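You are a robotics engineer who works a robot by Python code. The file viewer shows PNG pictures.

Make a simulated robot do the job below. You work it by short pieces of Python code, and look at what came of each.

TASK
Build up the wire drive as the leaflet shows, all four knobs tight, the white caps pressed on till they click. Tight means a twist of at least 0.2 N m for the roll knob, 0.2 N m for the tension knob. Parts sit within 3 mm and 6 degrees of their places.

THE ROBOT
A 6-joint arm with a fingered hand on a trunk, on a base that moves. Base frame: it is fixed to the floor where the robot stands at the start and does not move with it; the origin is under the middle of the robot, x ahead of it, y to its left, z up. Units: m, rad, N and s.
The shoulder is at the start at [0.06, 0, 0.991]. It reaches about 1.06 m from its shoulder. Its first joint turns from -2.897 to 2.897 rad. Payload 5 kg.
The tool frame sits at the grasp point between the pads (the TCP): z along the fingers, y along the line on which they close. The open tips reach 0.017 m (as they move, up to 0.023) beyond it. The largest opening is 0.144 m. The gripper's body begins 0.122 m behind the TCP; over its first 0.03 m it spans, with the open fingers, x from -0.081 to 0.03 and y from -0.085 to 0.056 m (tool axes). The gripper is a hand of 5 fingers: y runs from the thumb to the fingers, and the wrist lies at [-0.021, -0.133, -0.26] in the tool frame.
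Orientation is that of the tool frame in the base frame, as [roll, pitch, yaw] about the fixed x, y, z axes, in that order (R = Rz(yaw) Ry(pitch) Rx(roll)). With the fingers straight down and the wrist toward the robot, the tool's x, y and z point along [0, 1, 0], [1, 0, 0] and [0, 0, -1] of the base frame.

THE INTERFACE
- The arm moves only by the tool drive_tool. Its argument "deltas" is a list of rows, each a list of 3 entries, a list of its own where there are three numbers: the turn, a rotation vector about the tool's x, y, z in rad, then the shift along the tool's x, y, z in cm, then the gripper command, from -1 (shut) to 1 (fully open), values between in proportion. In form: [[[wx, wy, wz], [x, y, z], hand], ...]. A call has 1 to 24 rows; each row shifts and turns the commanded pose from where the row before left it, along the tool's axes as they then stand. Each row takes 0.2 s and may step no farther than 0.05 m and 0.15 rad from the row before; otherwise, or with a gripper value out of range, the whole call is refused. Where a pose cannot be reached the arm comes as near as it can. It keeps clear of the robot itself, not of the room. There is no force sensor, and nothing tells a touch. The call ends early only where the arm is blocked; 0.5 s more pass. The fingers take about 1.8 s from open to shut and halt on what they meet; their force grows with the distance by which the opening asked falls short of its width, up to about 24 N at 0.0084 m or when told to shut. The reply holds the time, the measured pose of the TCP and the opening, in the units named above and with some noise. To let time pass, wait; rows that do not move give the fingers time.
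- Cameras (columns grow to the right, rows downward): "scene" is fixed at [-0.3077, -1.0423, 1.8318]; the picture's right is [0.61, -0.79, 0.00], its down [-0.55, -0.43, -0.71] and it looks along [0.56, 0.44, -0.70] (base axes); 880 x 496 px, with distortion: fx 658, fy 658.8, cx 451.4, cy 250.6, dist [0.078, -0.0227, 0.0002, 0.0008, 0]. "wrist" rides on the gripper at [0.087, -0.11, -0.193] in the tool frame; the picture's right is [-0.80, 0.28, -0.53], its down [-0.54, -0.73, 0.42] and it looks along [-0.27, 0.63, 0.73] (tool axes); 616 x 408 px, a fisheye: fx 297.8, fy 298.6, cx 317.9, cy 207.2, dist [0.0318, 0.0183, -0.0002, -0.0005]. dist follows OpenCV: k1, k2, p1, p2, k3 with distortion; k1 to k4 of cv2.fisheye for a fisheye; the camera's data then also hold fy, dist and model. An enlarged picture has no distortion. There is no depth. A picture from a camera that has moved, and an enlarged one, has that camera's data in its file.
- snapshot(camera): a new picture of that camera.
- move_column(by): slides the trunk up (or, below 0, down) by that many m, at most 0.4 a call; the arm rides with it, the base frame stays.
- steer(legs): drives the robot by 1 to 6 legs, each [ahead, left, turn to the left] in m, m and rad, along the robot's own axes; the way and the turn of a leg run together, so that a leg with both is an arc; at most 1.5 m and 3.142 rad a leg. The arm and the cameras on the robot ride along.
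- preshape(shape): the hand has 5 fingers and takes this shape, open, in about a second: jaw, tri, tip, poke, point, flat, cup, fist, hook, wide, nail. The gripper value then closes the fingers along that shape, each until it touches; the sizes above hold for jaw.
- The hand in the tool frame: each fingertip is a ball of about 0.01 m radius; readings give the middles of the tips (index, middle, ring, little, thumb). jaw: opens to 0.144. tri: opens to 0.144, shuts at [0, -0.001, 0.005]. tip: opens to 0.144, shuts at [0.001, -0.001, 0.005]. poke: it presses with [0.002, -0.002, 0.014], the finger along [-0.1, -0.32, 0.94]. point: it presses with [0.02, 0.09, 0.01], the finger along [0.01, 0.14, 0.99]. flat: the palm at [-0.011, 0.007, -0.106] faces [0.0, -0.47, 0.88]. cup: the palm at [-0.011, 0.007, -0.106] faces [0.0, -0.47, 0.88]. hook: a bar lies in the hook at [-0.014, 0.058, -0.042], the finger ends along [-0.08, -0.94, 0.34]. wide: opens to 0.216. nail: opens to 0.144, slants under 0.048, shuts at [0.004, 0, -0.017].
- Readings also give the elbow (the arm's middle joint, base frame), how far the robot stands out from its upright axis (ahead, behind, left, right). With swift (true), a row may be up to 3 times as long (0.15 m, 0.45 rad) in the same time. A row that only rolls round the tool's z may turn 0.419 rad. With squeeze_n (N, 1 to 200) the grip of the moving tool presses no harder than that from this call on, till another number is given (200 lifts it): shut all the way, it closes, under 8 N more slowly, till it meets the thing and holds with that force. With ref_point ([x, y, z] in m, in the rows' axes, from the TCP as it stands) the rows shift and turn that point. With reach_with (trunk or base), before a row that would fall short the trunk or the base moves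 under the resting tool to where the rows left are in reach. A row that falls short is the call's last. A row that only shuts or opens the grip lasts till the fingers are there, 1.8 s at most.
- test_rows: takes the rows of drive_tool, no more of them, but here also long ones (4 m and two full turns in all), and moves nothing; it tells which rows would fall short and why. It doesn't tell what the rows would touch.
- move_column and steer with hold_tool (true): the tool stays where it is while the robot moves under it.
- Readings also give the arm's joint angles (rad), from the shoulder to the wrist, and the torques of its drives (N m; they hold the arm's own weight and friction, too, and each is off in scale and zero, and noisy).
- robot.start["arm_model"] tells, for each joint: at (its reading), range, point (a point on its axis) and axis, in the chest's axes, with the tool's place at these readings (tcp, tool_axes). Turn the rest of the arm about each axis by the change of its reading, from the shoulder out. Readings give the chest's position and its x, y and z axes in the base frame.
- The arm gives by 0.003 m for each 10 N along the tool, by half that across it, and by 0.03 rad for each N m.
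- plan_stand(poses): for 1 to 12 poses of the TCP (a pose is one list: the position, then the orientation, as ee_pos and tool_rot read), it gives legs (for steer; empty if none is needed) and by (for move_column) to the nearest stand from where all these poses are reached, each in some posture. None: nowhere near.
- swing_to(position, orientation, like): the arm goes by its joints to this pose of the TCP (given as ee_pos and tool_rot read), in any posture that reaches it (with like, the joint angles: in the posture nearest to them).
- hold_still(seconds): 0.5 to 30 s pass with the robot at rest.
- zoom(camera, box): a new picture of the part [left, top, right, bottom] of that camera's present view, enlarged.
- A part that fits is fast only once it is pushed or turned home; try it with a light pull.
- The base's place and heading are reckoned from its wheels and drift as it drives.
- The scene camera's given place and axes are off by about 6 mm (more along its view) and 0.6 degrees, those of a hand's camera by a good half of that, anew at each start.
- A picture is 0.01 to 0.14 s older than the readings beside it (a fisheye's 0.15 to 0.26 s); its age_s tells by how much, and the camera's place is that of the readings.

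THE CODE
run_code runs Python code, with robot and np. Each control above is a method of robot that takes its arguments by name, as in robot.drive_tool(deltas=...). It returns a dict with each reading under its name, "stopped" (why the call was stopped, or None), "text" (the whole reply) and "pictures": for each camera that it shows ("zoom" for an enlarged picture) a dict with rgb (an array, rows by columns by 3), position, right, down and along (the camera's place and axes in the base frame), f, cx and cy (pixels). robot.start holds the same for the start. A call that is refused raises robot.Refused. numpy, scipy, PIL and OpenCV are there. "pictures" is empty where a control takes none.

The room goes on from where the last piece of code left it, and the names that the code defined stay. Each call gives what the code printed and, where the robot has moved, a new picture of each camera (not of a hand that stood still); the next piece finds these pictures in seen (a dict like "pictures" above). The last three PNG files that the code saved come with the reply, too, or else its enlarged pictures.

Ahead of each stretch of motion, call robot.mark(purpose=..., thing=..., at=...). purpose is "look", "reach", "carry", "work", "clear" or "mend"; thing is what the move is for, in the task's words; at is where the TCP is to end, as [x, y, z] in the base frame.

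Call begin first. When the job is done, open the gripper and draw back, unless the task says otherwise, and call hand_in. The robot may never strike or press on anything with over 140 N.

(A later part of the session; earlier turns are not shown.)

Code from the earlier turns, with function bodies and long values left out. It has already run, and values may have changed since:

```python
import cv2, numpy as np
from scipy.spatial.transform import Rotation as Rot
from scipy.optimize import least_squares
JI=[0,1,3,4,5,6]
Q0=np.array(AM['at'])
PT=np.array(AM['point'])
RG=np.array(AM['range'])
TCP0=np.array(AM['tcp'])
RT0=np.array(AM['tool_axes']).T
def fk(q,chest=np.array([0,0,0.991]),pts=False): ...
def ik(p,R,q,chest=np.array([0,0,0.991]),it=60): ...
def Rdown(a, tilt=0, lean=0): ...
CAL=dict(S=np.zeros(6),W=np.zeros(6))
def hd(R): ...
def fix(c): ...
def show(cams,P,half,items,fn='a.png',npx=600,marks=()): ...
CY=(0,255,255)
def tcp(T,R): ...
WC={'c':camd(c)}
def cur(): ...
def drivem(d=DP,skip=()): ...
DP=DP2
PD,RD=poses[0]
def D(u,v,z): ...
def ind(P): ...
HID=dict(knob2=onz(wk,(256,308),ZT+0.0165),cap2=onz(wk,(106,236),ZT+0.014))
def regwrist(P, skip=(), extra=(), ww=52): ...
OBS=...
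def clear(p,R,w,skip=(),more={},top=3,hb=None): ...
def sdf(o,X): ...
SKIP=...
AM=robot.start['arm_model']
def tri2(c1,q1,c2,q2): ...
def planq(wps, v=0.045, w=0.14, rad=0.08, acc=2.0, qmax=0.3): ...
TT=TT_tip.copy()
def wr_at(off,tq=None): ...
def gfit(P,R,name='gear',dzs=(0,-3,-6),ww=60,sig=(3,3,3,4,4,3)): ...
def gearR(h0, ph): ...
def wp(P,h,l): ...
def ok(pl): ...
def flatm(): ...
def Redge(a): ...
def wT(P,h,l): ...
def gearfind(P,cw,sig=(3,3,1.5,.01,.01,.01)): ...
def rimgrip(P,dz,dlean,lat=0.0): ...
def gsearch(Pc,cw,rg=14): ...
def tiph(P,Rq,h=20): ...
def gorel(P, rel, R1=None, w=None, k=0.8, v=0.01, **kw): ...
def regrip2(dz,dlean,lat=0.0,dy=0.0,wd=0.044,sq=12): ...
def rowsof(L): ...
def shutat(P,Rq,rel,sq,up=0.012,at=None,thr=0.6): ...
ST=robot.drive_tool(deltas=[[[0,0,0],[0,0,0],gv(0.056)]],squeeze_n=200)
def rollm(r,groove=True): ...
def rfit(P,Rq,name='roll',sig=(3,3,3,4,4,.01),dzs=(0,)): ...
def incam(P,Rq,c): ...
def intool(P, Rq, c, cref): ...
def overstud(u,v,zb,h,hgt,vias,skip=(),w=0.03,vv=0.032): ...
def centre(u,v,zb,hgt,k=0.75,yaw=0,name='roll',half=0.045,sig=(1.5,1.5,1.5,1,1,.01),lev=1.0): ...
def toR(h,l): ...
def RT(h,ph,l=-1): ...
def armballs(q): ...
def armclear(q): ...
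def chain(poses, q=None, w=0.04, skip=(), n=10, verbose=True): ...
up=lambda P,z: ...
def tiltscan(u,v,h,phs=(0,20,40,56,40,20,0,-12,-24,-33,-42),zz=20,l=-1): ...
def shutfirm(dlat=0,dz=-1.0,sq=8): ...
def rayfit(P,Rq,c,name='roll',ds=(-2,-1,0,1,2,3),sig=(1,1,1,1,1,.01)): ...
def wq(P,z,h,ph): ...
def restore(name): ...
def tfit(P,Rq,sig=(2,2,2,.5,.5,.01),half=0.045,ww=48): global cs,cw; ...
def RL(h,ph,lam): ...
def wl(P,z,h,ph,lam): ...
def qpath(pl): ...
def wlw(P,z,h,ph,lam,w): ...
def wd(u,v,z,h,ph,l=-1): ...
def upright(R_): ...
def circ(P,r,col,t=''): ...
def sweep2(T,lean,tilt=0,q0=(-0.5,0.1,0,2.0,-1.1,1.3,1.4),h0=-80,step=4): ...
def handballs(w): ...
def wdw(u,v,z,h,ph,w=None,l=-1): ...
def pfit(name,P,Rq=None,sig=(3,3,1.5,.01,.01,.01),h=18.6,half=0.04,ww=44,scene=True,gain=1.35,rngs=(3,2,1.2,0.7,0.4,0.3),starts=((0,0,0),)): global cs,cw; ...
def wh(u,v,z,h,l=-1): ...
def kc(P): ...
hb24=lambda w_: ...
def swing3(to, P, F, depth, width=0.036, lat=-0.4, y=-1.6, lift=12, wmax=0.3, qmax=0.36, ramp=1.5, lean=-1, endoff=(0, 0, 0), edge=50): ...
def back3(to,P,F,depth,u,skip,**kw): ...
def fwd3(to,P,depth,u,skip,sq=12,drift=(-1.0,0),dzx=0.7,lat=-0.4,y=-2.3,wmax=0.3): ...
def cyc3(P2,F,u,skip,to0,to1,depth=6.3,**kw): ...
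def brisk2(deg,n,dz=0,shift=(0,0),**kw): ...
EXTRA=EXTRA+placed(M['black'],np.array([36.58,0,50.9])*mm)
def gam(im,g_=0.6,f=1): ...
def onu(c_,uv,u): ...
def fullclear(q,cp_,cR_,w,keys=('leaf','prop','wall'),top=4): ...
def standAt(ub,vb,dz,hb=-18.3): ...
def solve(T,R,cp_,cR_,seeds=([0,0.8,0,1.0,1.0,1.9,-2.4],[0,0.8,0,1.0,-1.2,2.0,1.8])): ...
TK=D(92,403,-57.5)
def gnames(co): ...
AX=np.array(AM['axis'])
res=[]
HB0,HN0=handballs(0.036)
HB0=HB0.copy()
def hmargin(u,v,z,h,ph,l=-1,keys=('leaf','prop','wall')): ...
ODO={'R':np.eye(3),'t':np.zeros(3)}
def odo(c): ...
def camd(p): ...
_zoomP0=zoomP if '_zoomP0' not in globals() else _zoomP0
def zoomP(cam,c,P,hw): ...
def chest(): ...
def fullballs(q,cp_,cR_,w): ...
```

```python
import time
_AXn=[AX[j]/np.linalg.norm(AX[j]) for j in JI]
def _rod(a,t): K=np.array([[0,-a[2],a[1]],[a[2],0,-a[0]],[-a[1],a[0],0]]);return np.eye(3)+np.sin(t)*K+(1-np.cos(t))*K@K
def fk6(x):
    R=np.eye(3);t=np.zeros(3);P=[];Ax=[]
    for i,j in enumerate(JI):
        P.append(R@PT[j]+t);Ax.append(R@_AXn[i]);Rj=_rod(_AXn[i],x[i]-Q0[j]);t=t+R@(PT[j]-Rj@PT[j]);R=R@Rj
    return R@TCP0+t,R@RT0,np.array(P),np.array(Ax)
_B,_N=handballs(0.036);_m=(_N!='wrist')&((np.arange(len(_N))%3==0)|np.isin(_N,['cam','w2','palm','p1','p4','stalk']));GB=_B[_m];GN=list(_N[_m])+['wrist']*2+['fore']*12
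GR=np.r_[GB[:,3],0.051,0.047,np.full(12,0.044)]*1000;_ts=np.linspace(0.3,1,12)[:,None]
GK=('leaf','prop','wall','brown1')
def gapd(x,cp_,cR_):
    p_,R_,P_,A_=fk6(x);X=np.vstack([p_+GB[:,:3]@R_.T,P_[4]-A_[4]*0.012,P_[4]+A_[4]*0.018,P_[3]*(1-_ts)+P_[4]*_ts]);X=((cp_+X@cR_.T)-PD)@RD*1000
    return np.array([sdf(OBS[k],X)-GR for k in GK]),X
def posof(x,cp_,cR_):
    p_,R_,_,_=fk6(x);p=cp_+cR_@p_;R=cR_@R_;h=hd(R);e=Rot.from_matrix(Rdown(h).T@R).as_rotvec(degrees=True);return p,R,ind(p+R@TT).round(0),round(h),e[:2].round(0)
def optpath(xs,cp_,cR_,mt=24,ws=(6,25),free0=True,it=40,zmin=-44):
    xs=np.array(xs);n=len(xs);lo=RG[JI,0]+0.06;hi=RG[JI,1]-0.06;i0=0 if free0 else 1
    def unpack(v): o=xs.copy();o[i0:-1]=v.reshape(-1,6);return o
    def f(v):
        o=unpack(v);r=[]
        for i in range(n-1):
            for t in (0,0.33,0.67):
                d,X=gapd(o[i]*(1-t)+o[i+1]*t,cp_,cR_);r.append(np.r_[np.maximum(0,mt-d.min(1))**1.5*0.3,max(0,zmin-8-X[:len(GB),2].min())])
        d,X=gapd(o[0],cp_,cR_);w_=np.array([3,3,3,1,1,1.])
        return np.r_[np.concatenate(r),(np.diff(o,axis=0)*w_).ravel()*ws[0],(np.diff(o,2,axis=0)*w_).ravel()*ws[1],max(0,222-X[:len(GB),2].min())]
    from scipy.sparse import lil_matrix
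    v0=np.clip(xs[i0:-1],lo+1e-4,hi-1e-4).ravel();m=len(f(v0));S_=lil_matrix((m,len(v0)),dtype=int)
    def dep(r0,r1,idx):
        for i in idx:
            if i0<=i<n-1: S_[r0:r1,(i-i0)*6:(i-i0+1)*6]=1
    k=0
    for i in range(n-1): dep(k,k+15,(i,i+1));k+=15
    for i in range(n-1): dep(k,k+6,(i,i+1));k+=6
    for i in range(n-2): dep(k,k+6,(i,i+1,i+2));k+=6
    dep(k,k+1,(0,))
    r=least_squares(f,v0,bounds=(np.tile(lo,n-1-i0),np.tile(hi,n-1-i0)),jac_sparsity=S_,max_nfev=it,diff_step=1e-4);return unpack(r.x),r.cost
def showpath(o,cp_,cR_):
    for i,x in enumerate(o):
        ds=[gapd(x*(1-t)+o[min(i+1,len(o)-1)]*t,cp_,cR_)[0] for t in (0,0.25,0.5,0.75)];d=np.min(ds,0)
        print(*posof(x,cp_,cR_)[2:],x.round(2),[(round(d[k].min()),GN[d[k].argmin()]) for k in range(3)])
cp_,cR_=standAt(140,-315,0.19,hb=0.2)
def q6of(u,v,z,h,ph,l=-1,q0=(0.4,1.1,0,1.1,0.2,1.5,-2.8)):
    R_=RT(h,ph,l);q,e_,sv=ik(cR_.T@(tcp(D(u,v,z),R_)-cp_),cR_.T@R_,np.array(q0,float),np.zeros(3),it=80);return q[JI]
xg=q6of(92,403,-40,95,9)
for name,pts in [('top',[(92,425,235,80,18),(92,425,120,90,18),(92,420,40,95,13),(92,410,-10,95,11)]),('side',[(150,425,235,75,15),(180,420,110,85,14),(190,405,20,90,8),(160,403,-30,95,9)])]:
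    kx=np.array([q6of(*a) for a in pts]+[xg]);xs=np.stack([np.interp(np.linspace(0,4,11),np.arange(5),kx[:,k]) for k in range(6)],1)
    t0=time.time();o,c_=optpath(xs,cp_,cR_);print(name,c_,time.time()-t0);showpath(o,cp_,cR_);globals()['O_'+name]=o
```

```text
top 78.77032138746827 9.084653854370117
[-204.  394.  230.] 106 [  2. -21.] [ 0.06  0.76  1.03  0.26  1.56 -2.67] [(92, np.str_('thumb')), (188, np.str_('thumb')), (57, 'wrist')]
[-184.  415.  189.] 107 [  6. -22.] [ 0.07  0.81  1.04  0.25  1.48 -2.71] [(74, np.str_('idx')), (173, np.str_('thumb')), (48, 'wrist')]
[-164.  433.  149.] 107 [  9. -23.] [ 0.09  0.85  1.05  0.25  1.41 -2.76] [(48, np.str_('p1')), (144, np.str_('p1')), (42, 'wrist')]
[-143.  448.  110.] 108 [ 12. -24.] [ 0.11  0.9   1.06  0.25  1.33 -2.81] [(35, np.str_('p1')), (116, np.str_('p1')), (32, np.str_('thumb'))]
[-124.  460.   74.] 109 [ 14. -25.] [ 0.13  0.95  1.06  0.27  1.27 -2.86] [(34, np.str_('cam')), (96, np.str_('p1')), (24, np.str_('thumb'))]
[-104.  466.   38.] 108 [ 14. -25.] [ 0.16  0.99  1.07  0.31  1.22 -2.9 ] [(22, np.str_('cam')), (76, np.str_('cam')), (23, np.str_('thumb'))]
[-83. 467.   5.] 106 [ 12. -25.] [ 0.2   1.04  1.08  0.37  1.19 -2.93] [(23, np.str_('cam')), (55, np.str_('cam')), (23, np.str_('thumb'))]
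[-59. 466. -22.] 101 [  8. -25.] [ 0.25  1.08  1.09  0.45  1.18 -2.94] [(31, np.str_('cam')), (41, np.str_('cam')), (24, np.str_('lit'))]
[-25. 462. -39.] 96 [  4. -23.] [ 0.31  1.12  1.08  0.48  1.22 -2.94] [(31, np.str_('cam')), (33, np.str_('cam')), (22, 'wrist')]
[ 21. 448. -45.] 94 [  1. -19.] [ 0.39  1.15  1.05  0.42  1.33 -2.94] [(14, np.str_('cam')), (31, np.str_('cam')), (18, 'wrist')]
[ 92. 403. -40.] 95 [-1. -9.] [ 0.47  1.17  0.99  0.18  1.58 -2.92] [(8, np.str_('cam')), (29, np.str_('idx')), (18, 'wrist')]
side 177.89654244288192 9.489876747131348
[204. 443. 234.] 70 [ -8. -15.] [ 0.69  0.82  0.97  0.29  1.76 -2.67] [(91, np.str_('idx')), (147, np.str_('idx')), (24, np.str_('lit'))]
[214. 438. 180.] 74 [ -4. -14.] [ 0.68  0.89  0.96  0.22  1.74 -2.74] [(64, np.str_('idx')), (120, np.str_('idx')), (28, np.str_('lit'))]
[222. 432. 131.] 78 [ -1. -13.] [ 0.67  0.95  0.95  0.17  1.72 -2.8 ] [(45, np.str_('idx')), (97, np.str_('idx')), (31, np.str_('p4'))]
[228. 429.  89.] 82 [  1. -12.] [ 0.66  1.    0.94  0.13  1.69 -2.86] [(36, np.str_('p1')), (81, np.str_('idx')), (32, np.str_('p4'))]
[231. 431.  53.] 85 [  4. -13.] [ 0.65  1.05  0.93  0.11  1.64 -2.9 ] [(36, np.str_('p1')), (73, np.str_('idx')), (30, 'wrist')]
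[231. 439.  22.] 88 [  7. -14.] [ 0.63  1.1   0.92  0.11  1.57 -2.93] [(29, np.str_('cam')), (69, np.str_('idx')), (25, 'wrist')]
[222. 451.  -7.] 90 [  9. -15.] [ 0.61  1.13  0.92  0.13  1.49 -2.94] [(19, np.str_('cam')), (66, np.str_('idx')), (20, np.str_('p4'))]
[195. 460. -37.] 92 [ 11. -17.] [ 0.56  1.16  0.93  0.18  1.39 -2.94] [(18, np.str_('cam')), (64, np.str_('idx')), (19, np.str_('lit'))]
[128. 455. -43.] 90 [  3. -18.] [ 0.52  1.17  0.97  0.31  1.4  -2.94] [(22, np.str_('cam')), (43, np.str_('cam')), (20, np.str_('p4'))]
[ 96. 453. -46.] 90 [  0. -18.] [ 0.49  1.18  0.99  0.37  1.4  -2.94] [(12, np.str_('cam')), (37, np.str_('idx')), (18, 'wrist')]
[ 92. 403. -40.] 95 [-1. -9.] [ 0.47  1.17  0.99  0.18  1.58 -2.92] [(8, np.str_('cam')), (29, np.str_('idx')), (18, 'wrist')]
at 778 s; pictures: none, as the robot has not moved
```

View /workdir/runs/start0/leaf.png

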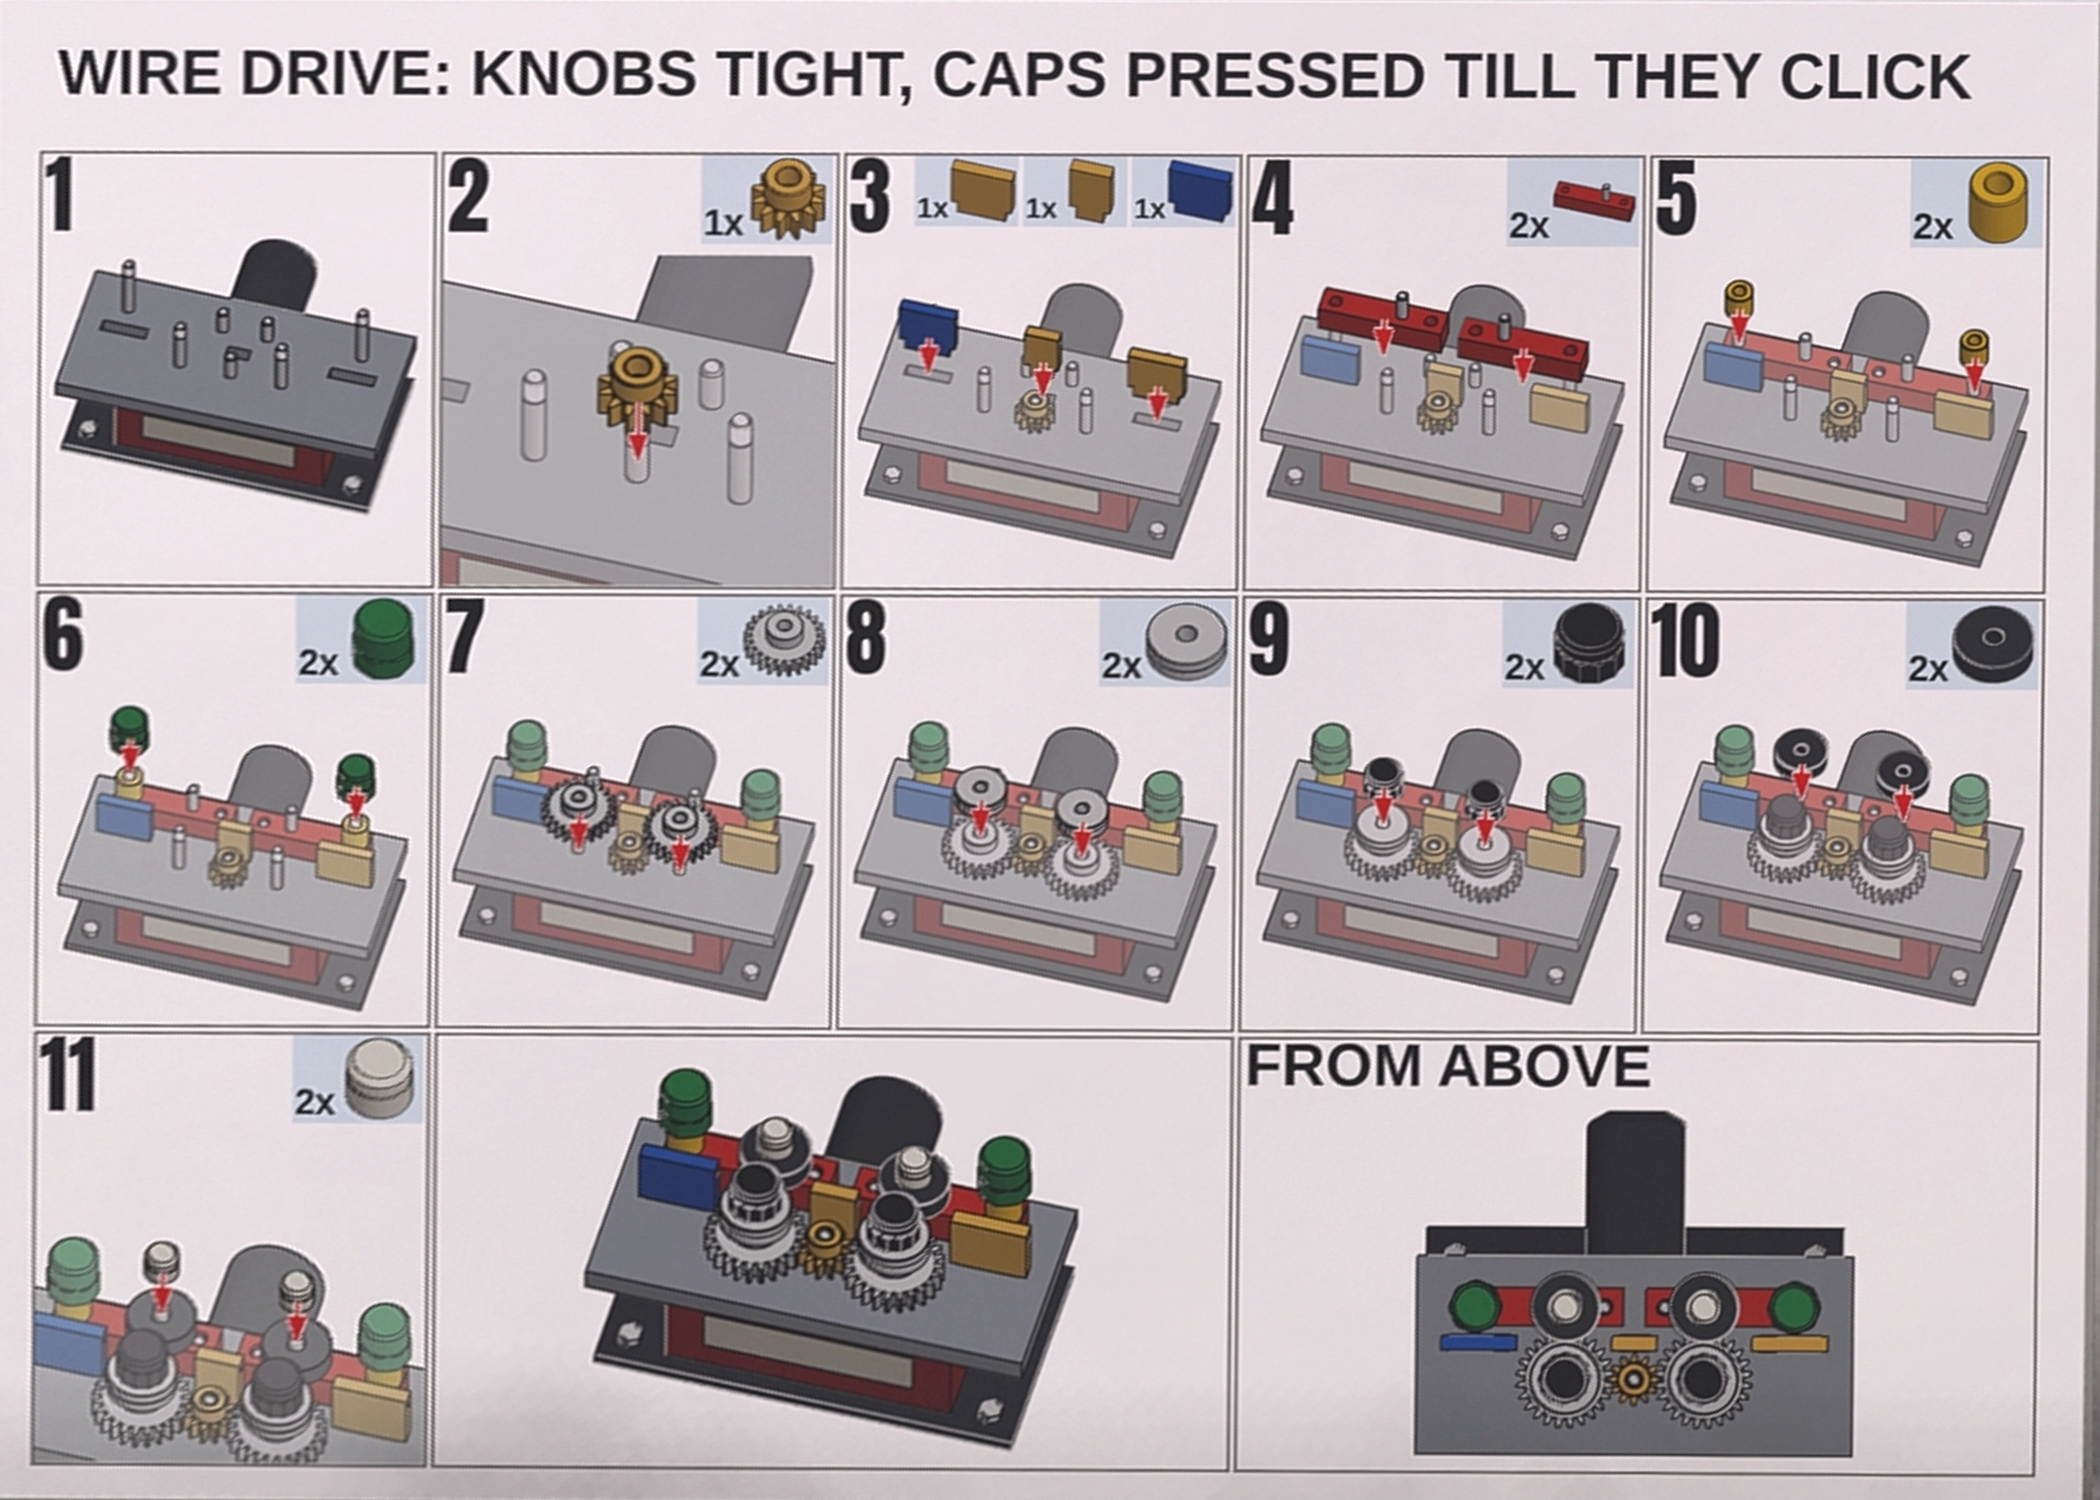

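```python
import inspect
print({k:v for k,v in OBS.items()})
print(GK,GN,GR,GB.round(3))
print(HID, TT, JI, RG)
from PIL import Image
s=robot.snapshot(camera='scene')['pictures']['scene']
Image.fromarray(s['rgb']).resize((1760,992),Image.LANCZOS).save('sc.png')
```

```text
{'plate': ('b', array([ 0.  , 12.45, -5.  ]), array([115.5 ,  52.65,   5.  ])), 'foot': ('b', array([  0.    ,  20.    , -67.0686]), array([111.  ,  60.  ,   2.25])), 'body': ('b', array([  0.    ,  15.    , -39.6593]), array([80.    , 35.    , 29.6593])), 'motor': ('b', array([  0. , 107.5, -32.5]), array([27. , 47.5, 27.5])), 'table': ('b', array([  0.    , 100.    , -84.3186]), array([900., 500.,  15.])), 'gL': ('b', array([-82.35,  19.  ,  15.85]), array([19.65,  3.8 , 15.85])), 'gR': ('b', array([82.35, 19.  , 15.85]), array([19.65,  3.8 , 15.85])), 'gM': ('b', array([ 0.  , 19.  , 15.85]), array([11.6 ,  3.8 , 15.85])), 'aL': ('b', array([-50.15,  38.2 ,   9.9 ]), array([44.05, 10.  ,  9.9 ])), 'aR': ('b', array([50.15, 38.2 ,  9.9 ]), array([44.05, 10.  ,  9.9 ])), 'pinion': ('c', 0, 0, 14, 0, 10), 'phub': ('c', 0, 0, 9, 0, 20), 'tL': ('c', -84.24, 38.17, 4, 0, 48.3), 'rL': ('c', -36.58, 0, 4, 0, 40.2), 'apL': ('c', -36.6, 38.17, 4, 0, 41.2), 'tR': ('c', 84.24, 38.17, 4, 0, 48.3), 'rR': ('c', 36.58, 0, 4, 0, 40.2), 'apR': ('c', 36.6, 38.17, 4, 0, 41.2), 'leaf': ('o', array([ 94.5   , 253.4744,  60.5184]), array([212. , 152.5,   4.5]), array([[ 1.    ,  0.    ,  0.    ],
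       [ 0.    ,  0.4954, -0.8686],
       [ 0.    ,  0.8686,  0.4954]])), 'tray': ('b', array([283.25  , -32.5   , -54.0686]), array([ 70.25, 100.  ,  15.25])), 'slL': ('c', -84.24, 38.17, 9.6, 19.7, 38.8), 'press1': ('c', np.float64(174.05577886685325), np.float64(-46.460257460554566), 18.5, np.float64(-69.31858122734936), np.float64(-57.318581227349355)), 'press2': ('c', np.float64(-155.58185415892368), np.float64(-97.20864241323324), 18.5, np.float64(-69.31858122734936), np.float64(-57.318581227349355)), 'brown2': ('c', np.float64(403.66762780432776), np.float64(209.8297223259648), 26, np.float64(-69.31858122734936), np.float64(-49.318581227349355)), 'brown1': ('c', np.float64(218.2605201658038), np.float64(420.2744501180592), 26, np.float64(-69.31858122734936), np.float64(-49.318581227349355)), 'cap1': ('c', np.float64(406.4775112839563), np.float64(-99.8802199508211), 9, -69, -54), 'slR': ('c', 84.24, 38.17, 9.6, 19.7, 39.2), 'kR': ('c', 84.24, 38.17, 14, 39, 65.8), 'kL': ('c', -84.24, 38.17, 14, 39, 65.8), 'geL': ('c', -36.58, 0, 26, 0, 10), 'hubL': ('c', -36.58, 0, 12, 0, 20), 'geR': ('c', 36.58, 0, 26, 0, 10), 'hubR': ('c', 36.58, 0, 12, 0, 20), 'roR': ('c', 36.58, 0, 18.55, 19.8, 31.8), 'roL': ('c', -36.58, 0, 18.55, 19.8, 31.8), 'bkR': ('c', 36.58, 0, 13.4, 32, 50.9), 'prop': ('o', array([ 94.5   , 319.2331,  30.8439]), array([128.    , 101.4409,   6.    ]), array([[ 1.    ,  0.    ,  0.    ],
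       [ 0.    , -0.276 ,  0.9612],
       [ 0.    ,  0.9612,  0.276 ]])), 'wall': ('b', array([  0., 615., 300.]), array([2000.,  100., 1500.])), 'lfoot': ('b', array([ 95.5, 272. , -67.5]), array([213.,  92.,   2.])), 'holder': ('b', array([397., 385., -58.]), array([110.,  22.,  11.])), 'knob2': ('c', 92, 403, 14, -69, -50), 'cap2': ('c', 38, 415, 9, -69, -54)}
('leaf', 'prop', 'wall', 'brown1') [np.str_('thumb'), np.str_('thumb'), np.str_('thumb'), np.str_('thumb'), np.str_('thumb'), np.str_('thumb'), np.str_('thumb'), np.str_('thumb'), np.str_('tnail'), np.str_('tnail'), np.str_('tnail'), np.str_('idx'), np.str_('idx'), np.str_('idx'), np.str_('idx'), np.str_('idx'), np.str_('idx'), np.str_('idx'), np.str_('idx'), np.str_('inail'), np.str_('inail'), np.str_('inail'), np.str_('mid'), np.str_('mid'), np.str_('mid'), np.str_('mid'), np.str_('mid'), np.str_('mid'), np.str_('mid'), np.str_('mid'), np.str_('ring'), np.str_('ring'), np.str_('ring'), np.str_('ring'), np.str_('ring'), np.str_('ring'), np.str_('ring'), np.str_('ring'), np.str_('lit'), np.str_('lit'), np.str_('lit'), np.str_('lit'), np.str_('lit'), np.str_('lit'), np.str_('lit'), np.str_('lit'), np.str_('cam'), np.str_('cam'), np.str_('w2'), np.str_('palm'), np.str_('p1'), np.str_('p4'), np.str_('stalk'), 'wrist', 'wrist', 'fore', 'fore', 'fore', 'fore', 'fore', 'fore', 'fore', 'fore', 'fore', 'fore', 'fore', 'fore'] [ 9.8    10.5714 11.3429 12.0857 13.5429 15.     15.8571 17.1429  2.7     2.7     2.7     9.5714  9.7857 10.     10.4286 11.0714 11.5    12.1429 12.7857
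  2.5     2.5     2.5    10.     10.     10.     10.2143 10.4286 10.7143 11.3571 12.     10.     10.     10.     10.2143 10.4286 10.7143 11.3571 12.
 10.     10.     10.     10.2143 10.4286 10.8571 11.9286 13.     11.     17.     45.     47.     28.     28.     15.     51.     47.     44.     44.
 44.     44.     44.     44.     44.     44.     44.     44.     44.     44.    ] [[ 0.    -0.029  0.004  0.01 ]
 [ 0.    -0.034 -0.009  0.011]
 [ 0.    -0.04  -0.023  0.011]
 [ 0.    -0.043 -0.034  0.012]
 [ 0.    -0.049 -0.054  0.014]
 [ 0.    -0.054 -0.075  0.015]
 [ 0.    -0.051 -0.089  0.016]
 [ 0.    -0.047 -0.109  0.017]
 [ 0.    -0.033  0.012  0.003]
 [ 0.    -0.036  0.009  0.003]
 [ 0.    -0.039  0.006  0.003]
 [ 0.001  0.029  0.002  0.01 ]
 [ 0.002  0.034 -0.008  0.01 ]
 [ 0.002  0.039 -0.018  0.01 ]
 [ 0.003  0.041 -0.027  0.01 ]
 [ 0.005  0.043 -0.039  0.011]
 [ 0.006  0.045 -0.048  0.012]
 [ 0.009  0.045 -0.07   0.012]
 [ 0.011  0.045 -0.093  0.013]
 [ 0.001  0.03   0.012  0.002]
 [ 0.001  0.032  0.01   0.002]
 [ 0.001  0.035  0.006  0.002]
 [-0.012 -0.004 -0.062  0.01 ]
 [-0.012 -0.001 -0.054  0.01 ]
 [-0.012  0.002 -0.048  0.01 ]
 [-0.013  0.017 -0.047  0.01 ]
 [-0.014  0.033 -0.045  0.01 ]
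 [-0.014  0.039 -0.053  0.011]
 [-0.014  0.04  -0.075  0.011]
 [-0.014  0.042 -0.098  0.012]
 [-0.036 -0.009 -0.072  0.01 ]
 [-0.036 -0.006 -0.063  0.01 ]
 [-0.036 -0.004 -0.056  0.01 ]
 [-0.037  0.012 -0.052  0.01 ]
 [-0.038  0.029 -0.048  0.01 ]
 [-0.038  0.035 -0.055  0.011]
 [-0.037  0.036 -0.077  0.011]
 [-0.037  0.038 -0.1    0.012]
 [-0.053 -0.012 -0.083  0.01 ]
 [-0.053 -0.009 -0.074  0.01 ]
 [-0.054 -0.008 -0.068  0.01 ]
 [-0.055  0.005 -0.064  0.01 ]
 [-0.057  0.018 -0.06   0.01 ]
 [-0.057  0.023 -0.067  0.011]
 [-0.059  0.027 -0.09   0.012]
 [-0.06   0.03  -0.113  0.013]
 [ 0.087 -0.11  -0.193  0.011]
 [ 0.091 -0.12  -0.205  0.017]
 [-0.021 -0.093 -0.206  0.045]
 [-0.022 -0.045 -0.155  0.047]
 [ 0.005 -0.01  -0.135  0.028]
 [-0.054 -0.02  -0.135  0.028]
 [ 0.05  -0.1   -0.195  0.015]]
{'knob2': array([ 0.7818, -0.4425,  0.8173]), 'cap2': array([ 0.8106, -0.3947,  0.8148])} [ 0.0007 -0.001   0.0048] [0, 1, 3, 4, 5, 6] [[-2.8623  2.8623]
 [-1.4661  2.0595]
 [ 0.      0.    ]
 [ 0.0349  2.5656]
 [-2.8623  2.8623]
 [-2.8623  2.8623]
 [-3.002   3.002 ]]
at 778 s; pictures: sc.png
```

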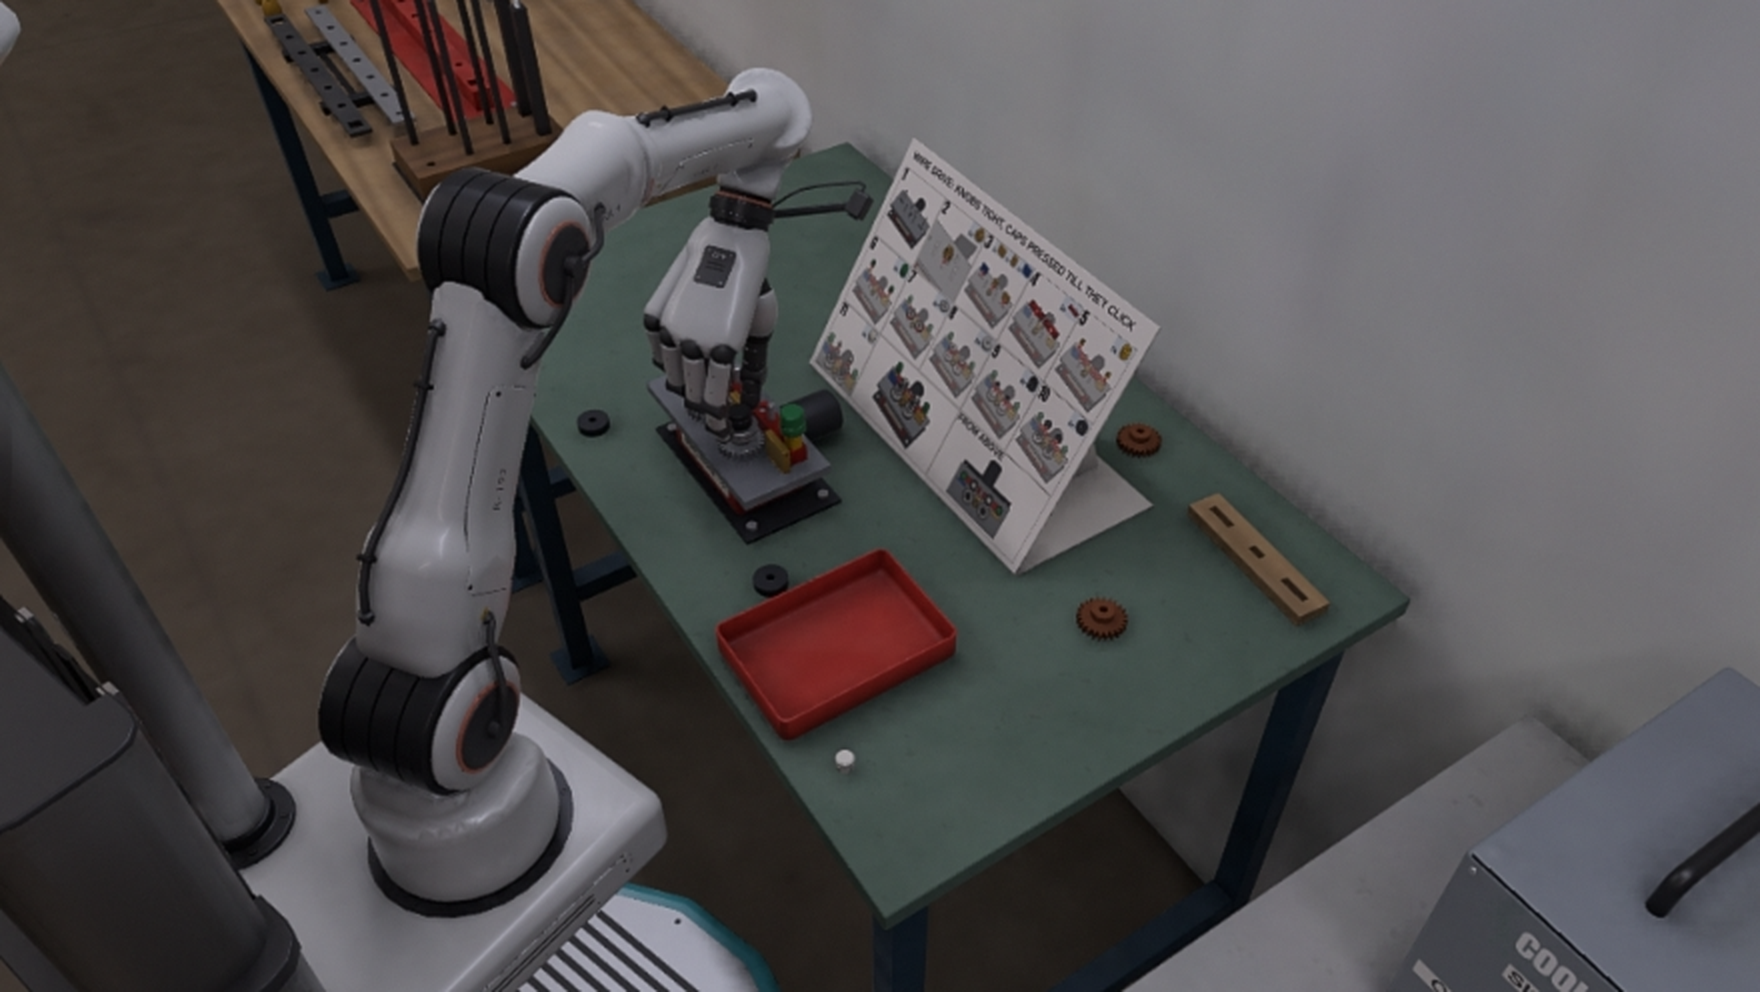

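```python
import time
from scipy.sparse import lil_matrix
print(len(GB),_ts.ravel())
def mkGB(w):
    B,N=handballs(w);keep=[]
    for n in dict.fromkeys(N):
        i=np.where(N==n)[0]
        if n=='wrist': continue
        if n in('tnail','inail'): keep+=[i[0],i[-1]]
        elif len(i)>4: keep+=list(i[np.linspace(0,len(i)-1,8 if n in('thumb','idx') else 5).round().astype(int)])
        else: keep+=list(i)
    return B[keep],N[keep]
def ballsX(x,cp_,cR_,B):
    p_,R_,P_,A_=fk6(x);X=np.vstack([p_+B[:,:3]@R_.T,P_[4]-A_[4]*0.012,P_[4]+A_[4]*0.018,P_[3]*(1-_ts)+P_[4]*_ts]);return ((cp_+X@cR_.T)-PD)@RD*1000,cp_+cR_@p_,cR_@R_
def eul(R):
    h=hd(R);Q=Rdown(h).T@R;l=np.degrees(np.arcsin(-R[2,1]))
    return h,l
def hphl(R):
    # heading, tilt, lean such that RT(h,ph,l)==R
    r=least_squares(lambda x:Rot.from_matrix(RT(*x).T@R).as_rotvec(),[hd(R),0,0]);return r.x
def optp2(xs,cp_,cR_,goal,w=0.040,mts=None,it=60,ws=(5,20),phw=0.6,top=225,fix0=False,leanw=8,held=None):
    B,N=mkGB(w);rr=np.r_[B[:,3]*1000,51,47,np.full(len(_ts),44)];nb=len(B)
    if held is not None: B=np.vstack([B,held]);rr=np.r_[rr[:nb],held[:,3]*1000,rr[nb:]];nb=len(B)
    keys=list(mts);mt=np.array([mts[k] for k in keys],float);xs=np.array(xs);n=len(xs);lo=RG[JI,0]+0.05;hi=RG[JI,1]-0.05;nk=len(keys)
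    def f(v):
        o=v.reshape(-1,6);r=[]
        for i in range(n-1):
            for t in (0,0.33,0.67):
                X,_,_=ballsX(o[i]*(1-t)+o[i+1]*t,cp_,cR_,B);d=np.array([(sdf(OBS[k],X)-rr).min() for k in keys]);e=np.maximum(0,mt-d)
                r.append(np.where(mt>15,e**1.5*0.3,e*3))
        X,p,R=ballsX(o[-1],cp_,cR_,B);d=np.array([(sdf(OBS[k],X)-rr).min() for k in keys]);e=np.maximum(0,mt-d)*(mt>15)
        re=np.r_[e**1.5*0.5,(ind(p+R@TT)-goal)*10,(np.degrees(np.arcsin(R[2,1]))-np.degrees(np.arcsin(RT(90,10)[2,1])))*leanw,np.degrees(np.arcsin(R[2,0]))*phw]
        X,p,R=ballsX(o[0],cp_,cR_,B);w_=np.array([3,3,3,1,1,1.])
        r0=(o[0]-xs[0])*2000 if fix0 else np.r_[max(0,top-X[:nb,2].min()),np.zeros(5)]
        return np.r_[np.concatenate(r),(np.diff(o,axis=0)*w_).ravel()*ws[0],(np.diff(o,2,axis=0)*w_).ravel()*ws[1],r0,re]
    v0=np.clip(xs,lo+1e-4,hi-1e-4).ravel();m=len(f(v0));S_=lil_matrix((m,len(v0)),dtype=int)
    def dep(r0,r1,idx):
        for i in idx: S_[r0:r1,i*6:i*6+6]=1
    k=0
    for i in range(n-1): dep(k,k+3*nk,(i,i+1));k+=3*nk
    for i in range(n-1): dep(k,k+6,(i,i+1));k+=6
    for i in range(n-2): dep(k,k+6,(i,i+1,i+2));k+=6
    dep(k,k+6,(0,));dep(k+6,m,(n-1,))
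    r=least_squares(f,v0,bounds=(np.tile(lo,n),np.tile(hi,n)),jac_sparsity=S_,max_nfev=it,diff_step=1e-5,x_scale=0.05);return r.x.reshape(-1,6),r.cost
def showp2(o,cp_,cR_,w=0.040,keys=('leaf','prop','wall','brown1','knob2','cap2','table')):
    B,N=mkGB(w);rr=np.r_[B[:,3]*1000,51,47,np.full(len(_ts),44)];N=list(N)+['wrist']*2+['fore']*len(_ts)
    for i,x in enumerate(o):
        ds=np.min([[sdf(OBS[k],ballsX(x*(1-t)+o[min(i+1,len(o)-1)]*t,cp_,cR_,B)[0])-rr for k in keys] for t in (0,.25,.5,.75)],0);X,p,R=ballsX(x,cp_,cR_,B)
        print(ind(p+R@TT).round(0),hphl(R).round(0),x.round(2),' '.join('%s:%d%s'%(k[:2],ds[j].min(),N[ds[j].argmin()][:3]) for j,k in enumerate(keys) if ds[j].min()<40))
cp_,cR_=standAt(140,-315,0.19,hb=0.2)
showp2(O_side,cp_,cR_);print();showp2(O_top,cp_,cR_)
```

```text
53 [0.3    0.3636 0.4273 0.4909 0.5545 0.6182 0.6818 0.7455 0.8091 0.8727 0.9364 1.    ]
[204. 443. 234.] [68. 15. -8.] [ 0.69  0.82  0.97  0.29  1.76 -2.67] wa:24lit
[214. 438. 180.] [73. 14. -5.] [ 0.68  0.89  0.96  0.22  1.74 -2.74] wa:28lit
[222. 432. 131.] [78. 13. -1.] [ 0.67  0.95  0.95  0.17  1.72 -2.8 ] wa:31p4
[228. 429.  89.] [82. 12.  1.] [ 0.66  1.    0.94  0.13  1.69 -2.86] le:35p1 wa:32p4
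[231. 431.  53.] [86. 13.  4.] [ 0.65  1.05  0.93  0.11  1.64 -2.9 ] le:35p1 wa:29wri
[231. 439.  22.] [90. 14.  7.] [ 0.63  1.1   0.92  0.11  1.57 -2.93] le:28cam wa:24wri br:33ina
[222. 451.  -7.] [93. 15. 10.] [ 0.61  1.13  0.92  0.13  1.49 -2.94] le:19cam wa:20p4 br:19idx ta:22ina
[195. 460. -37.] [95. 16. 11.] [ 0.56  1.16  0.93  0.18  1.39 -2.94] le:17cam wa:19p4 br:19thu kn:22idx ta:13ina
[128. 455. -43.] [91. 18.  4.] [ 0.52  1.17  0.97  0.31  1.4  -2.94] le:22cam wa:20p4 br:38thu kn:17idx ca:26idx ta:12ina
[ 96. 453. -46.] [90. 18.  0.] [ 0.49  1.18  0.99  0.37  1.4  -2.94] le:12cam pr:36idx wa:18wri kn:6idx ca:10ina ta:12ina
[ 92. 403. -40.] [95.  9. -1.] [ 0.47  1.17  0.99  0.18  1.58 -2.92] le:7cam pr:28idx wa:17wri kn:9thu ca:20idx ta:18tna

[-204.  394.  230.] [106.  21.   2.] [ 0.06  0.76  1.03  0.26  1.56 -2.67] 
[-184.  415.  189.] [109.  22.   6.] [ 0.07  0.81  1.04  0.25  1.48 -2.71] 
[-164.  433.  149.] [112.  23.  10.] [ 0.09  0.85  1.05  0.25  1.41 -2.76] 
[-143.  448.  110.] [114.  24.  14.] [ 0.11  0.9   1.06  0.25  1.33 -2.81] le:35p1 wa:30thu
[-124.  460.   74.] [115.  24.  16.] [ 0.13  0.95  1.06  0.27  1.27 -2.86] le:34cam wa:22thu
[-104.  466.   38.] [115.  25.  16.] [ 0.16  0.99  1.07  0.31  1.22 -2.9 ] le:21cam wa:21thu
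[-83. 467.   5.] [111.  25.  13.] [ 0.2   1.04  1.08  0.37  1.19 -2.93] le:22cam wa:21thu ta:38ina
[-59. 466. -22.] [104.  25.   9.] [ 0.25  1.08  1.09  0.45  1.18 -2.94] le:30cam wa:24thu ta:20ina
[-25. 462. -39.] [98. 23.  5.] [ 0.31  1.12  1.08  0.48  1.22 -2.94] le:31cam pr:33cam wa:21wri ca:32thu ta:13ina
[ 21. 448. -45.] [95. 19.  1.] [ 0.39  1.15  1.05  0.42  1.33 -2.94] le:13cam pr:30cam wa:18wri kn:5thu ca:0idx ta:12ina
[ 92. 403. -40.] [95.  9. -1.] [ 0.47  1.17  0.99  0.18  1.58 -2.92] le:7cam pr:28idx wa:17wri kn:9thu ca:20idx ta:18tna
at 778 s; pictures: none, as the robot has not moved
```

```python
MTS=dict(leaf=24,prop=20,wall=24,brown1=14,knob2=5,cap2=10,table=0)
t0=time.time();RES={}
for st in [(140,-315),(100,-315),(175,-335)]:
    cp_,cR_=standAt(st[0],st[1],0.19,hb=0.2)
    xs=[q6of(*a) for a in [(204,443,234,70,15),(214,438,170,74,14),(222,432,110,78,13),(228,431,55,84,12),(226,440,10,88,13),(205,450,-22,90,15),(165,450,-33,91,16),(125,435,-35,92,14),(100,412,-40,94,11),(92,403,-59,95,10)]]
    o,c=optp2(xs,cp_,cR_,np.array([92,403,-59.]),mts=MTS,it=40);RES[st]=o
    print(st,round(c),round(time.time()-t0));showp2(o,cp_,cR_)
```

```text
(140, -315) 111 9
[282. 441. 233.] [64. 15. -2.] [ 0.76  0.84  0.91  0.2   1.73 -2.62] wa:23lit
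[273. 441. 175.] [70. 14. -1.] [ 0.74  0.92  0.9   0.18  1.72 -2.71] wa:24lit
[263. 439. 119.] [76. 14.  1.] [ 0.71  0.99  0.89  0.15  1.7  -2.79] wa:26p4
[254. 437.  65.] [82. 13.  3.] [ 0.69  1.06  0.89  0.13  1.66 -2.87] wa:27p4
[242. 438.  18.] [87. 14.  5.] [ 0.66  1.12  0.89  0.13  1.59 -2.92] le:30sta wa:26wri br:25ina
[223. 444. -19.] [91. 15.  7.] [ 0.62  1.16  0.9   0.15  1.52 -2.95] le:22cam wa:21p4 br:14idx ta:20ina
[186. 456. -40.] [91. 17.  6.] [ 0.58  1.19  0.92  0.23  1.44 -2.95] le:19cam wa:19p4 br:13thu kn:15idx ta:7ina
[129. 448. -54.] [88. 17. -0.] [ 0.54  1.21  0.95  0.34  1.44 -2.95] le:22for pr:39cam wa:21wri br:28thu kn:4idx ca:18idx ta:4ina
[ 95. 432. -53.] [89. 15. -4.] [ 0.51  1.2   0.97  0.35  1.49 -2.95] le:19cam pr:27idx wa:19wri kn:3idx ca:8ina ta:0tna
[ 92. 403. -59.] [96. 10. -1.] [ 0.47  1.2   0.98  0.2   1.56 -2.95] le:18cam pr:21idx wa:19wri kn:6thu ca:17idx ta:0tna
(100, -315) 307 16
[281. 442. 233.] [65. 16. -2.] [ 0.81  0.9   0.79  0.16  1.81 -2.67] wa:23lit
[279. 442. 173.] [69. 15. -2.] [ 0.8   1.    0.76  0.15  1.82 -2.76] wa:23lit
[271. 439. 117.] [72. 14. -3.] [ 0.8   1.1   0.73  0.14  1.83 -2.83] wa:26lit
[257. 433.  67.] [74. 13. -5.] [ 0.79  1.18  0.71  0.15  1.84 -2.89] le:37p1 wa:29p4
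[238. 428.  24.] [76. 12. -7.] [ 0.77  1.25  0.71  0.17  1.83 -2.93] le:37sta wa:29p4 br:36tna
[211. 431.  -8.] [78. 12. -8.] [ 0.74  1.29  0.72  0.21  1.78 -2.95] le:23cam wa:20p4 br:14tna ta:33tna
[173. 447. -26.] [80. 15. -7.] [ 0.68  1.29  0.75  0.28  1.68 -2.95] le:15cam wa:17p4 br:12thu kn:17idx ta:12tna
[129. 445. -51.] [85. 15. -3.] [ 0.6   1.27  0.84  0.28  1.57 -2.95] le:20for pr:38cam wa:19wri br:26thu kn:6idx ca:20idx ta:5tna
[ 97. 434. -52.] [87. 14. -4.] [ 0.57  1.24  0.9   0.3   1.55 -2.95] le:16cam pr:31cam wa:18wri kn:3idx ca:9ina ta:0tna
[ 92. 403. -59.] [94.  8. -1.] [ 0.53  1.23  0.92  0.15  1.62 -2.95] le:15cam pr:24idx wa:17wri kn:6thu ca:16idx ta:0tna
(175, -335) 96 27
[230. 441. 233.] [68. 15. -1.] [ 0.63  0.83  0.92  0.22  1.67 -2.54] wa:23lit
[238. 442. 164.] [73. 14. -0.] [ 0.63  0.94  0.88  0.19  1.68 -2.64] wa:23p4
[240. 440. 103.] [78. 13.  0.] [ 0.63  1.05  0.83  0.16  1.69 -2.75] wa:23p4
[235. 438.  52.] [83. 13. -0.] [ 0.62  1.15  0.77  0.15  1.71 -2.84] wa:24p4
[223. 438.  11.] [86. 14. -2.] [ 0.61  1.23  0.73  0.18  1.7  -2.91] le:38sta wa:23wri br:29thu
[201. 441. -17.] [86. 16. -3.] [ 0.6   1.28  0.73  0.24  1.67 -2.95] le:29cam wa:22wri br:13thu ta:29tna
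[165. 446. -30.] [86. 17. -5.] [ 0.56  1.29  0.77  0.32  1.61 -2.94] le:20cam wa:21p4 br:13thu kn:20idx ta:19tna
[133. 445. -40.] [86. 16. -5.] [ 0.52  1.28  0.81  0.36  1.55 -2.91] le:20cam wa:20wri br:27thu kn:5idx ca:21ina ta:12tna
[ 93. 428. -45.] [89. 14. -6.] [ 0.46  1.26  0.85  0.34  1.56 -2.9 ] le:19cam pr:26idx wa:20wri kn:4idx ca:9idx ta:2tna
[ 92. 403. -59.] [97. 11. -1.] [ 0.42  1.26  0.87  0.2   1.58 -2.91] le:19cam pr:19idx wa:20wri kn:6thu ca:18idx ta:0ina
at 778 s; pictures: none, as the robot has not moved
```

```python
def leg_to(ub,vb,hb):
    # one arc leg to the stand (drive mm, heading in the base frame, deg)
    x,y,h=ST['robot x, y, heading'];b=ODO['R']@np.array([x,y,0])+ODO['t'];h+=np.arctan2(ODO['R'][1,0],ODO['R'][0,0])
    g=D(ub,vb,0);th=np.radians(hb)-h;d=np.array([[np.cos(h),np.sin(h)],[-np.sin(h),np.cos(h)]])@(g[:2]-b[:2])
    V=np.eye(2) if abs(th)<1e-6 else np.array([[np.sin(th),-(1-np.cos(th))],[1-np.cos(th),np.sin(th)]])/th
    a=np.linalg.solve(V,d);return [float(a[0]),float(a[1]),float(th)]
print(ST.keys());print(ODO)
lg=leg_to(140,-320,-18.3);print(lg)
STAND0=ind(np.r_[ST['robot x, y, heading'][:2],0.87]);print(STAND0)
p,R=cur()
robot.mark(purpose='clear',thing='right roll knob',at=list(map(float,p+[0,0,0.19])))
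ST=robot.move_column(by=0.19);print(ST['text'])
```

```text
dict_keys(['stopped', 'text', 'time_s', 'ee_pos', 'tool_rot', 'width', 'shape', 'fingertips', 'joint angles', 'joint torques', 'elbow', 'trunk travel left (down, up)', 'robot x, y, heading', 'stands out', 'chest position', 'chest axes', 'pictures'])
{'R': array([[1., 0., 0.],
       [0., 1., 0.],
       [0., 0., 1.]]), 't': array([0., 0., 0.])}
[0.16747623424392527, 0.14089919709686569, -0.3233952531149623]
[ 305.1857 -462.1217   -0.4989]
time_s: 780.9
ee_pos: [0.4132, -0.2634, 1.1062]
tool_rot: [3.123, 0.0, -1.295]
width: 0.0373
shape: tip
fingertips: [[-0.0002, 0.0288, 0.0054], [-0.013, -0.0057, -0.0676], [-0.0348, -0.0098, -0.0792], [-0.0509, -0.0119, -0.0874], [-0.0006, -0.03, 0.0051]]
joint angles: [-0.274, 0.527, 0.0, 1.386, -0.927, 2.426, 2.217]
joint torques: [-0.35, -29.8, -0.46, -12.12, -0.35, 1.28, -0.04]
elbow: [0.1581, -0.3155, 1.4652]
trunk travel left (down, up): [-0.59, 0.0]
robot x, y, heading: [-0.106, -0.3739, 0.004]
stands out: [0.714, 0.319, 0.319, 0.319]
chest position: [-0.1065, -0.3744, 1.1798]
chest axes: [[1.0, 0.0027, -0.0012], [-0.0027, 1.0, -0.0009], [0.0012, 0.0009, 1.0]]
at 781 s; pictures: scene, wrist
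```

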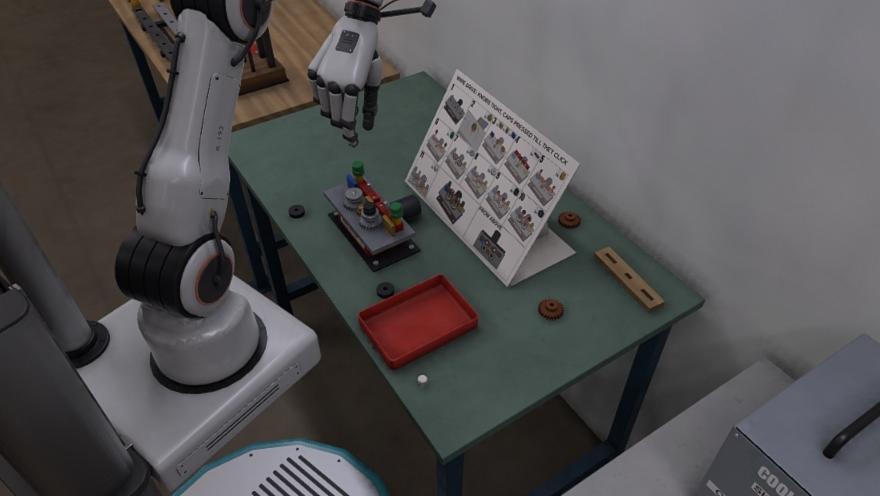

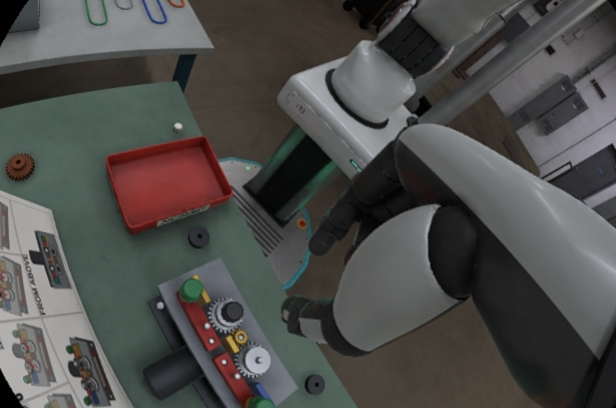

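```python
WC['c']=camd(robot.snapshot(camera='wrist')['pictures']['wrist'])
W_pre=fix(odo(robot.snapshot(camera='wrist')['pictures']['wrist']))
print(SKIP,len(EXTRA))
near,wide=regwrist(D(0,10,20),SKIP,EXTRA,ww=90)
show([near,wide],D(0,10,10),0.14,[(drivem(DP,SKIP)+list(EXTRA),PD,RD,CY)],npx=800)
```

```text
['pin', 'sL', 'sM', 'sR', 'pR', 'pL', 'tL', 'tR', 'rR'] 217
reg shift mm [-1.8   1.94 -2.43] deg [0.25 0.47 0.16] scores [3817, 1692, 1590, 1430, 1376]
at 781 s; pictures: a.png
```

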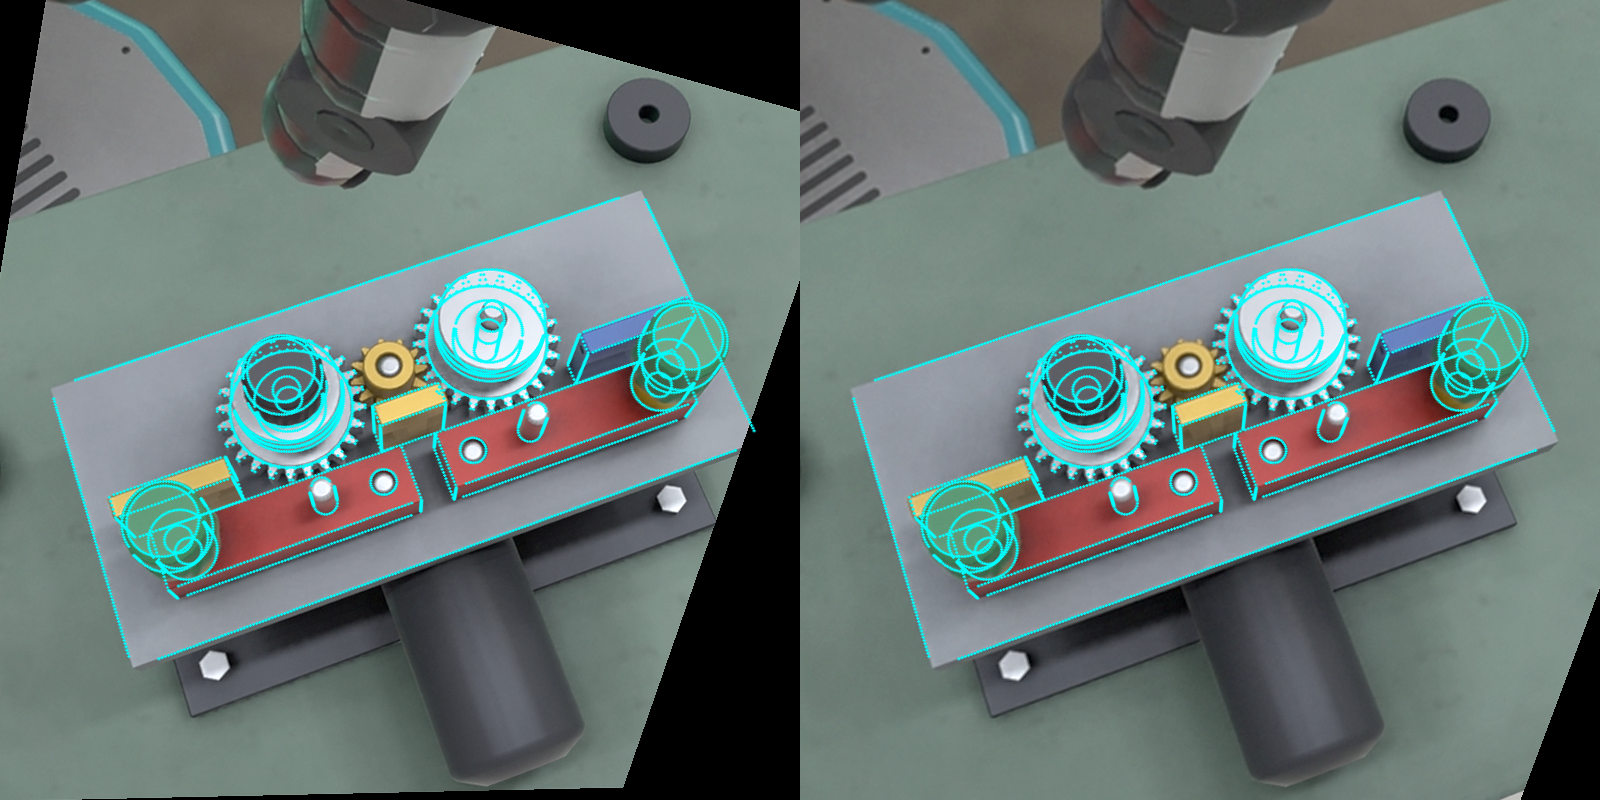

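```python
Wreg_pre=dict(WC['c']);Wraw_pre=camd(robot.snapshot(camera='wrist')['pictures']['wrist']);ST_pre=ST
lg=leg_to(140,-320,-18.3)
robot.mark(purpose='reach',thing='left roll knob',at=list(map(float,D(29,204,232))))
ST=robot.steer(legs=[lg]);print(ST['text'])
```

```text
time_s: 782.6
ee_pos: [0.6073, -0.3245, 1.1063]
tool_rot: [3.123, 0.0, -1.625]
width: 0.0373
shape: tip
fingertips: [[-0.0002, 0.0288, 0.0054], [-0.013, -0.0057, -0.0676], [-0.0348, -0.0098, -0.0792], [-0.0509, -0.0119, -0.0874], [-0.0006, -0.03, 0.0051]]
joint angles: [-0.274, 0.522, 0.0, 1.393, -0.925, 2.423, 2.217]
joint torques: [-0.94, -27.86, -0.69, -12.27, -0.12, 1.19, 0.01]
elbow: [0.3426, -0.2881, 1.4671]
trunk travel left (down, up): [-0.589, 0.001]
robot x, y, heading: [0.0815, -0.2625, -0.326]
stands out: [0.712, 0.319, 0.319, 0.319]
chest position: [0.0795, -0.2605, 1.18]
chest axes: [[0.9474, -0.3201, -0.0007], [0.3201, 0.9474, -0.0004], [0.0008, 0.0001, 1.0]]
at 783 s; pictures: scene, wrist
```

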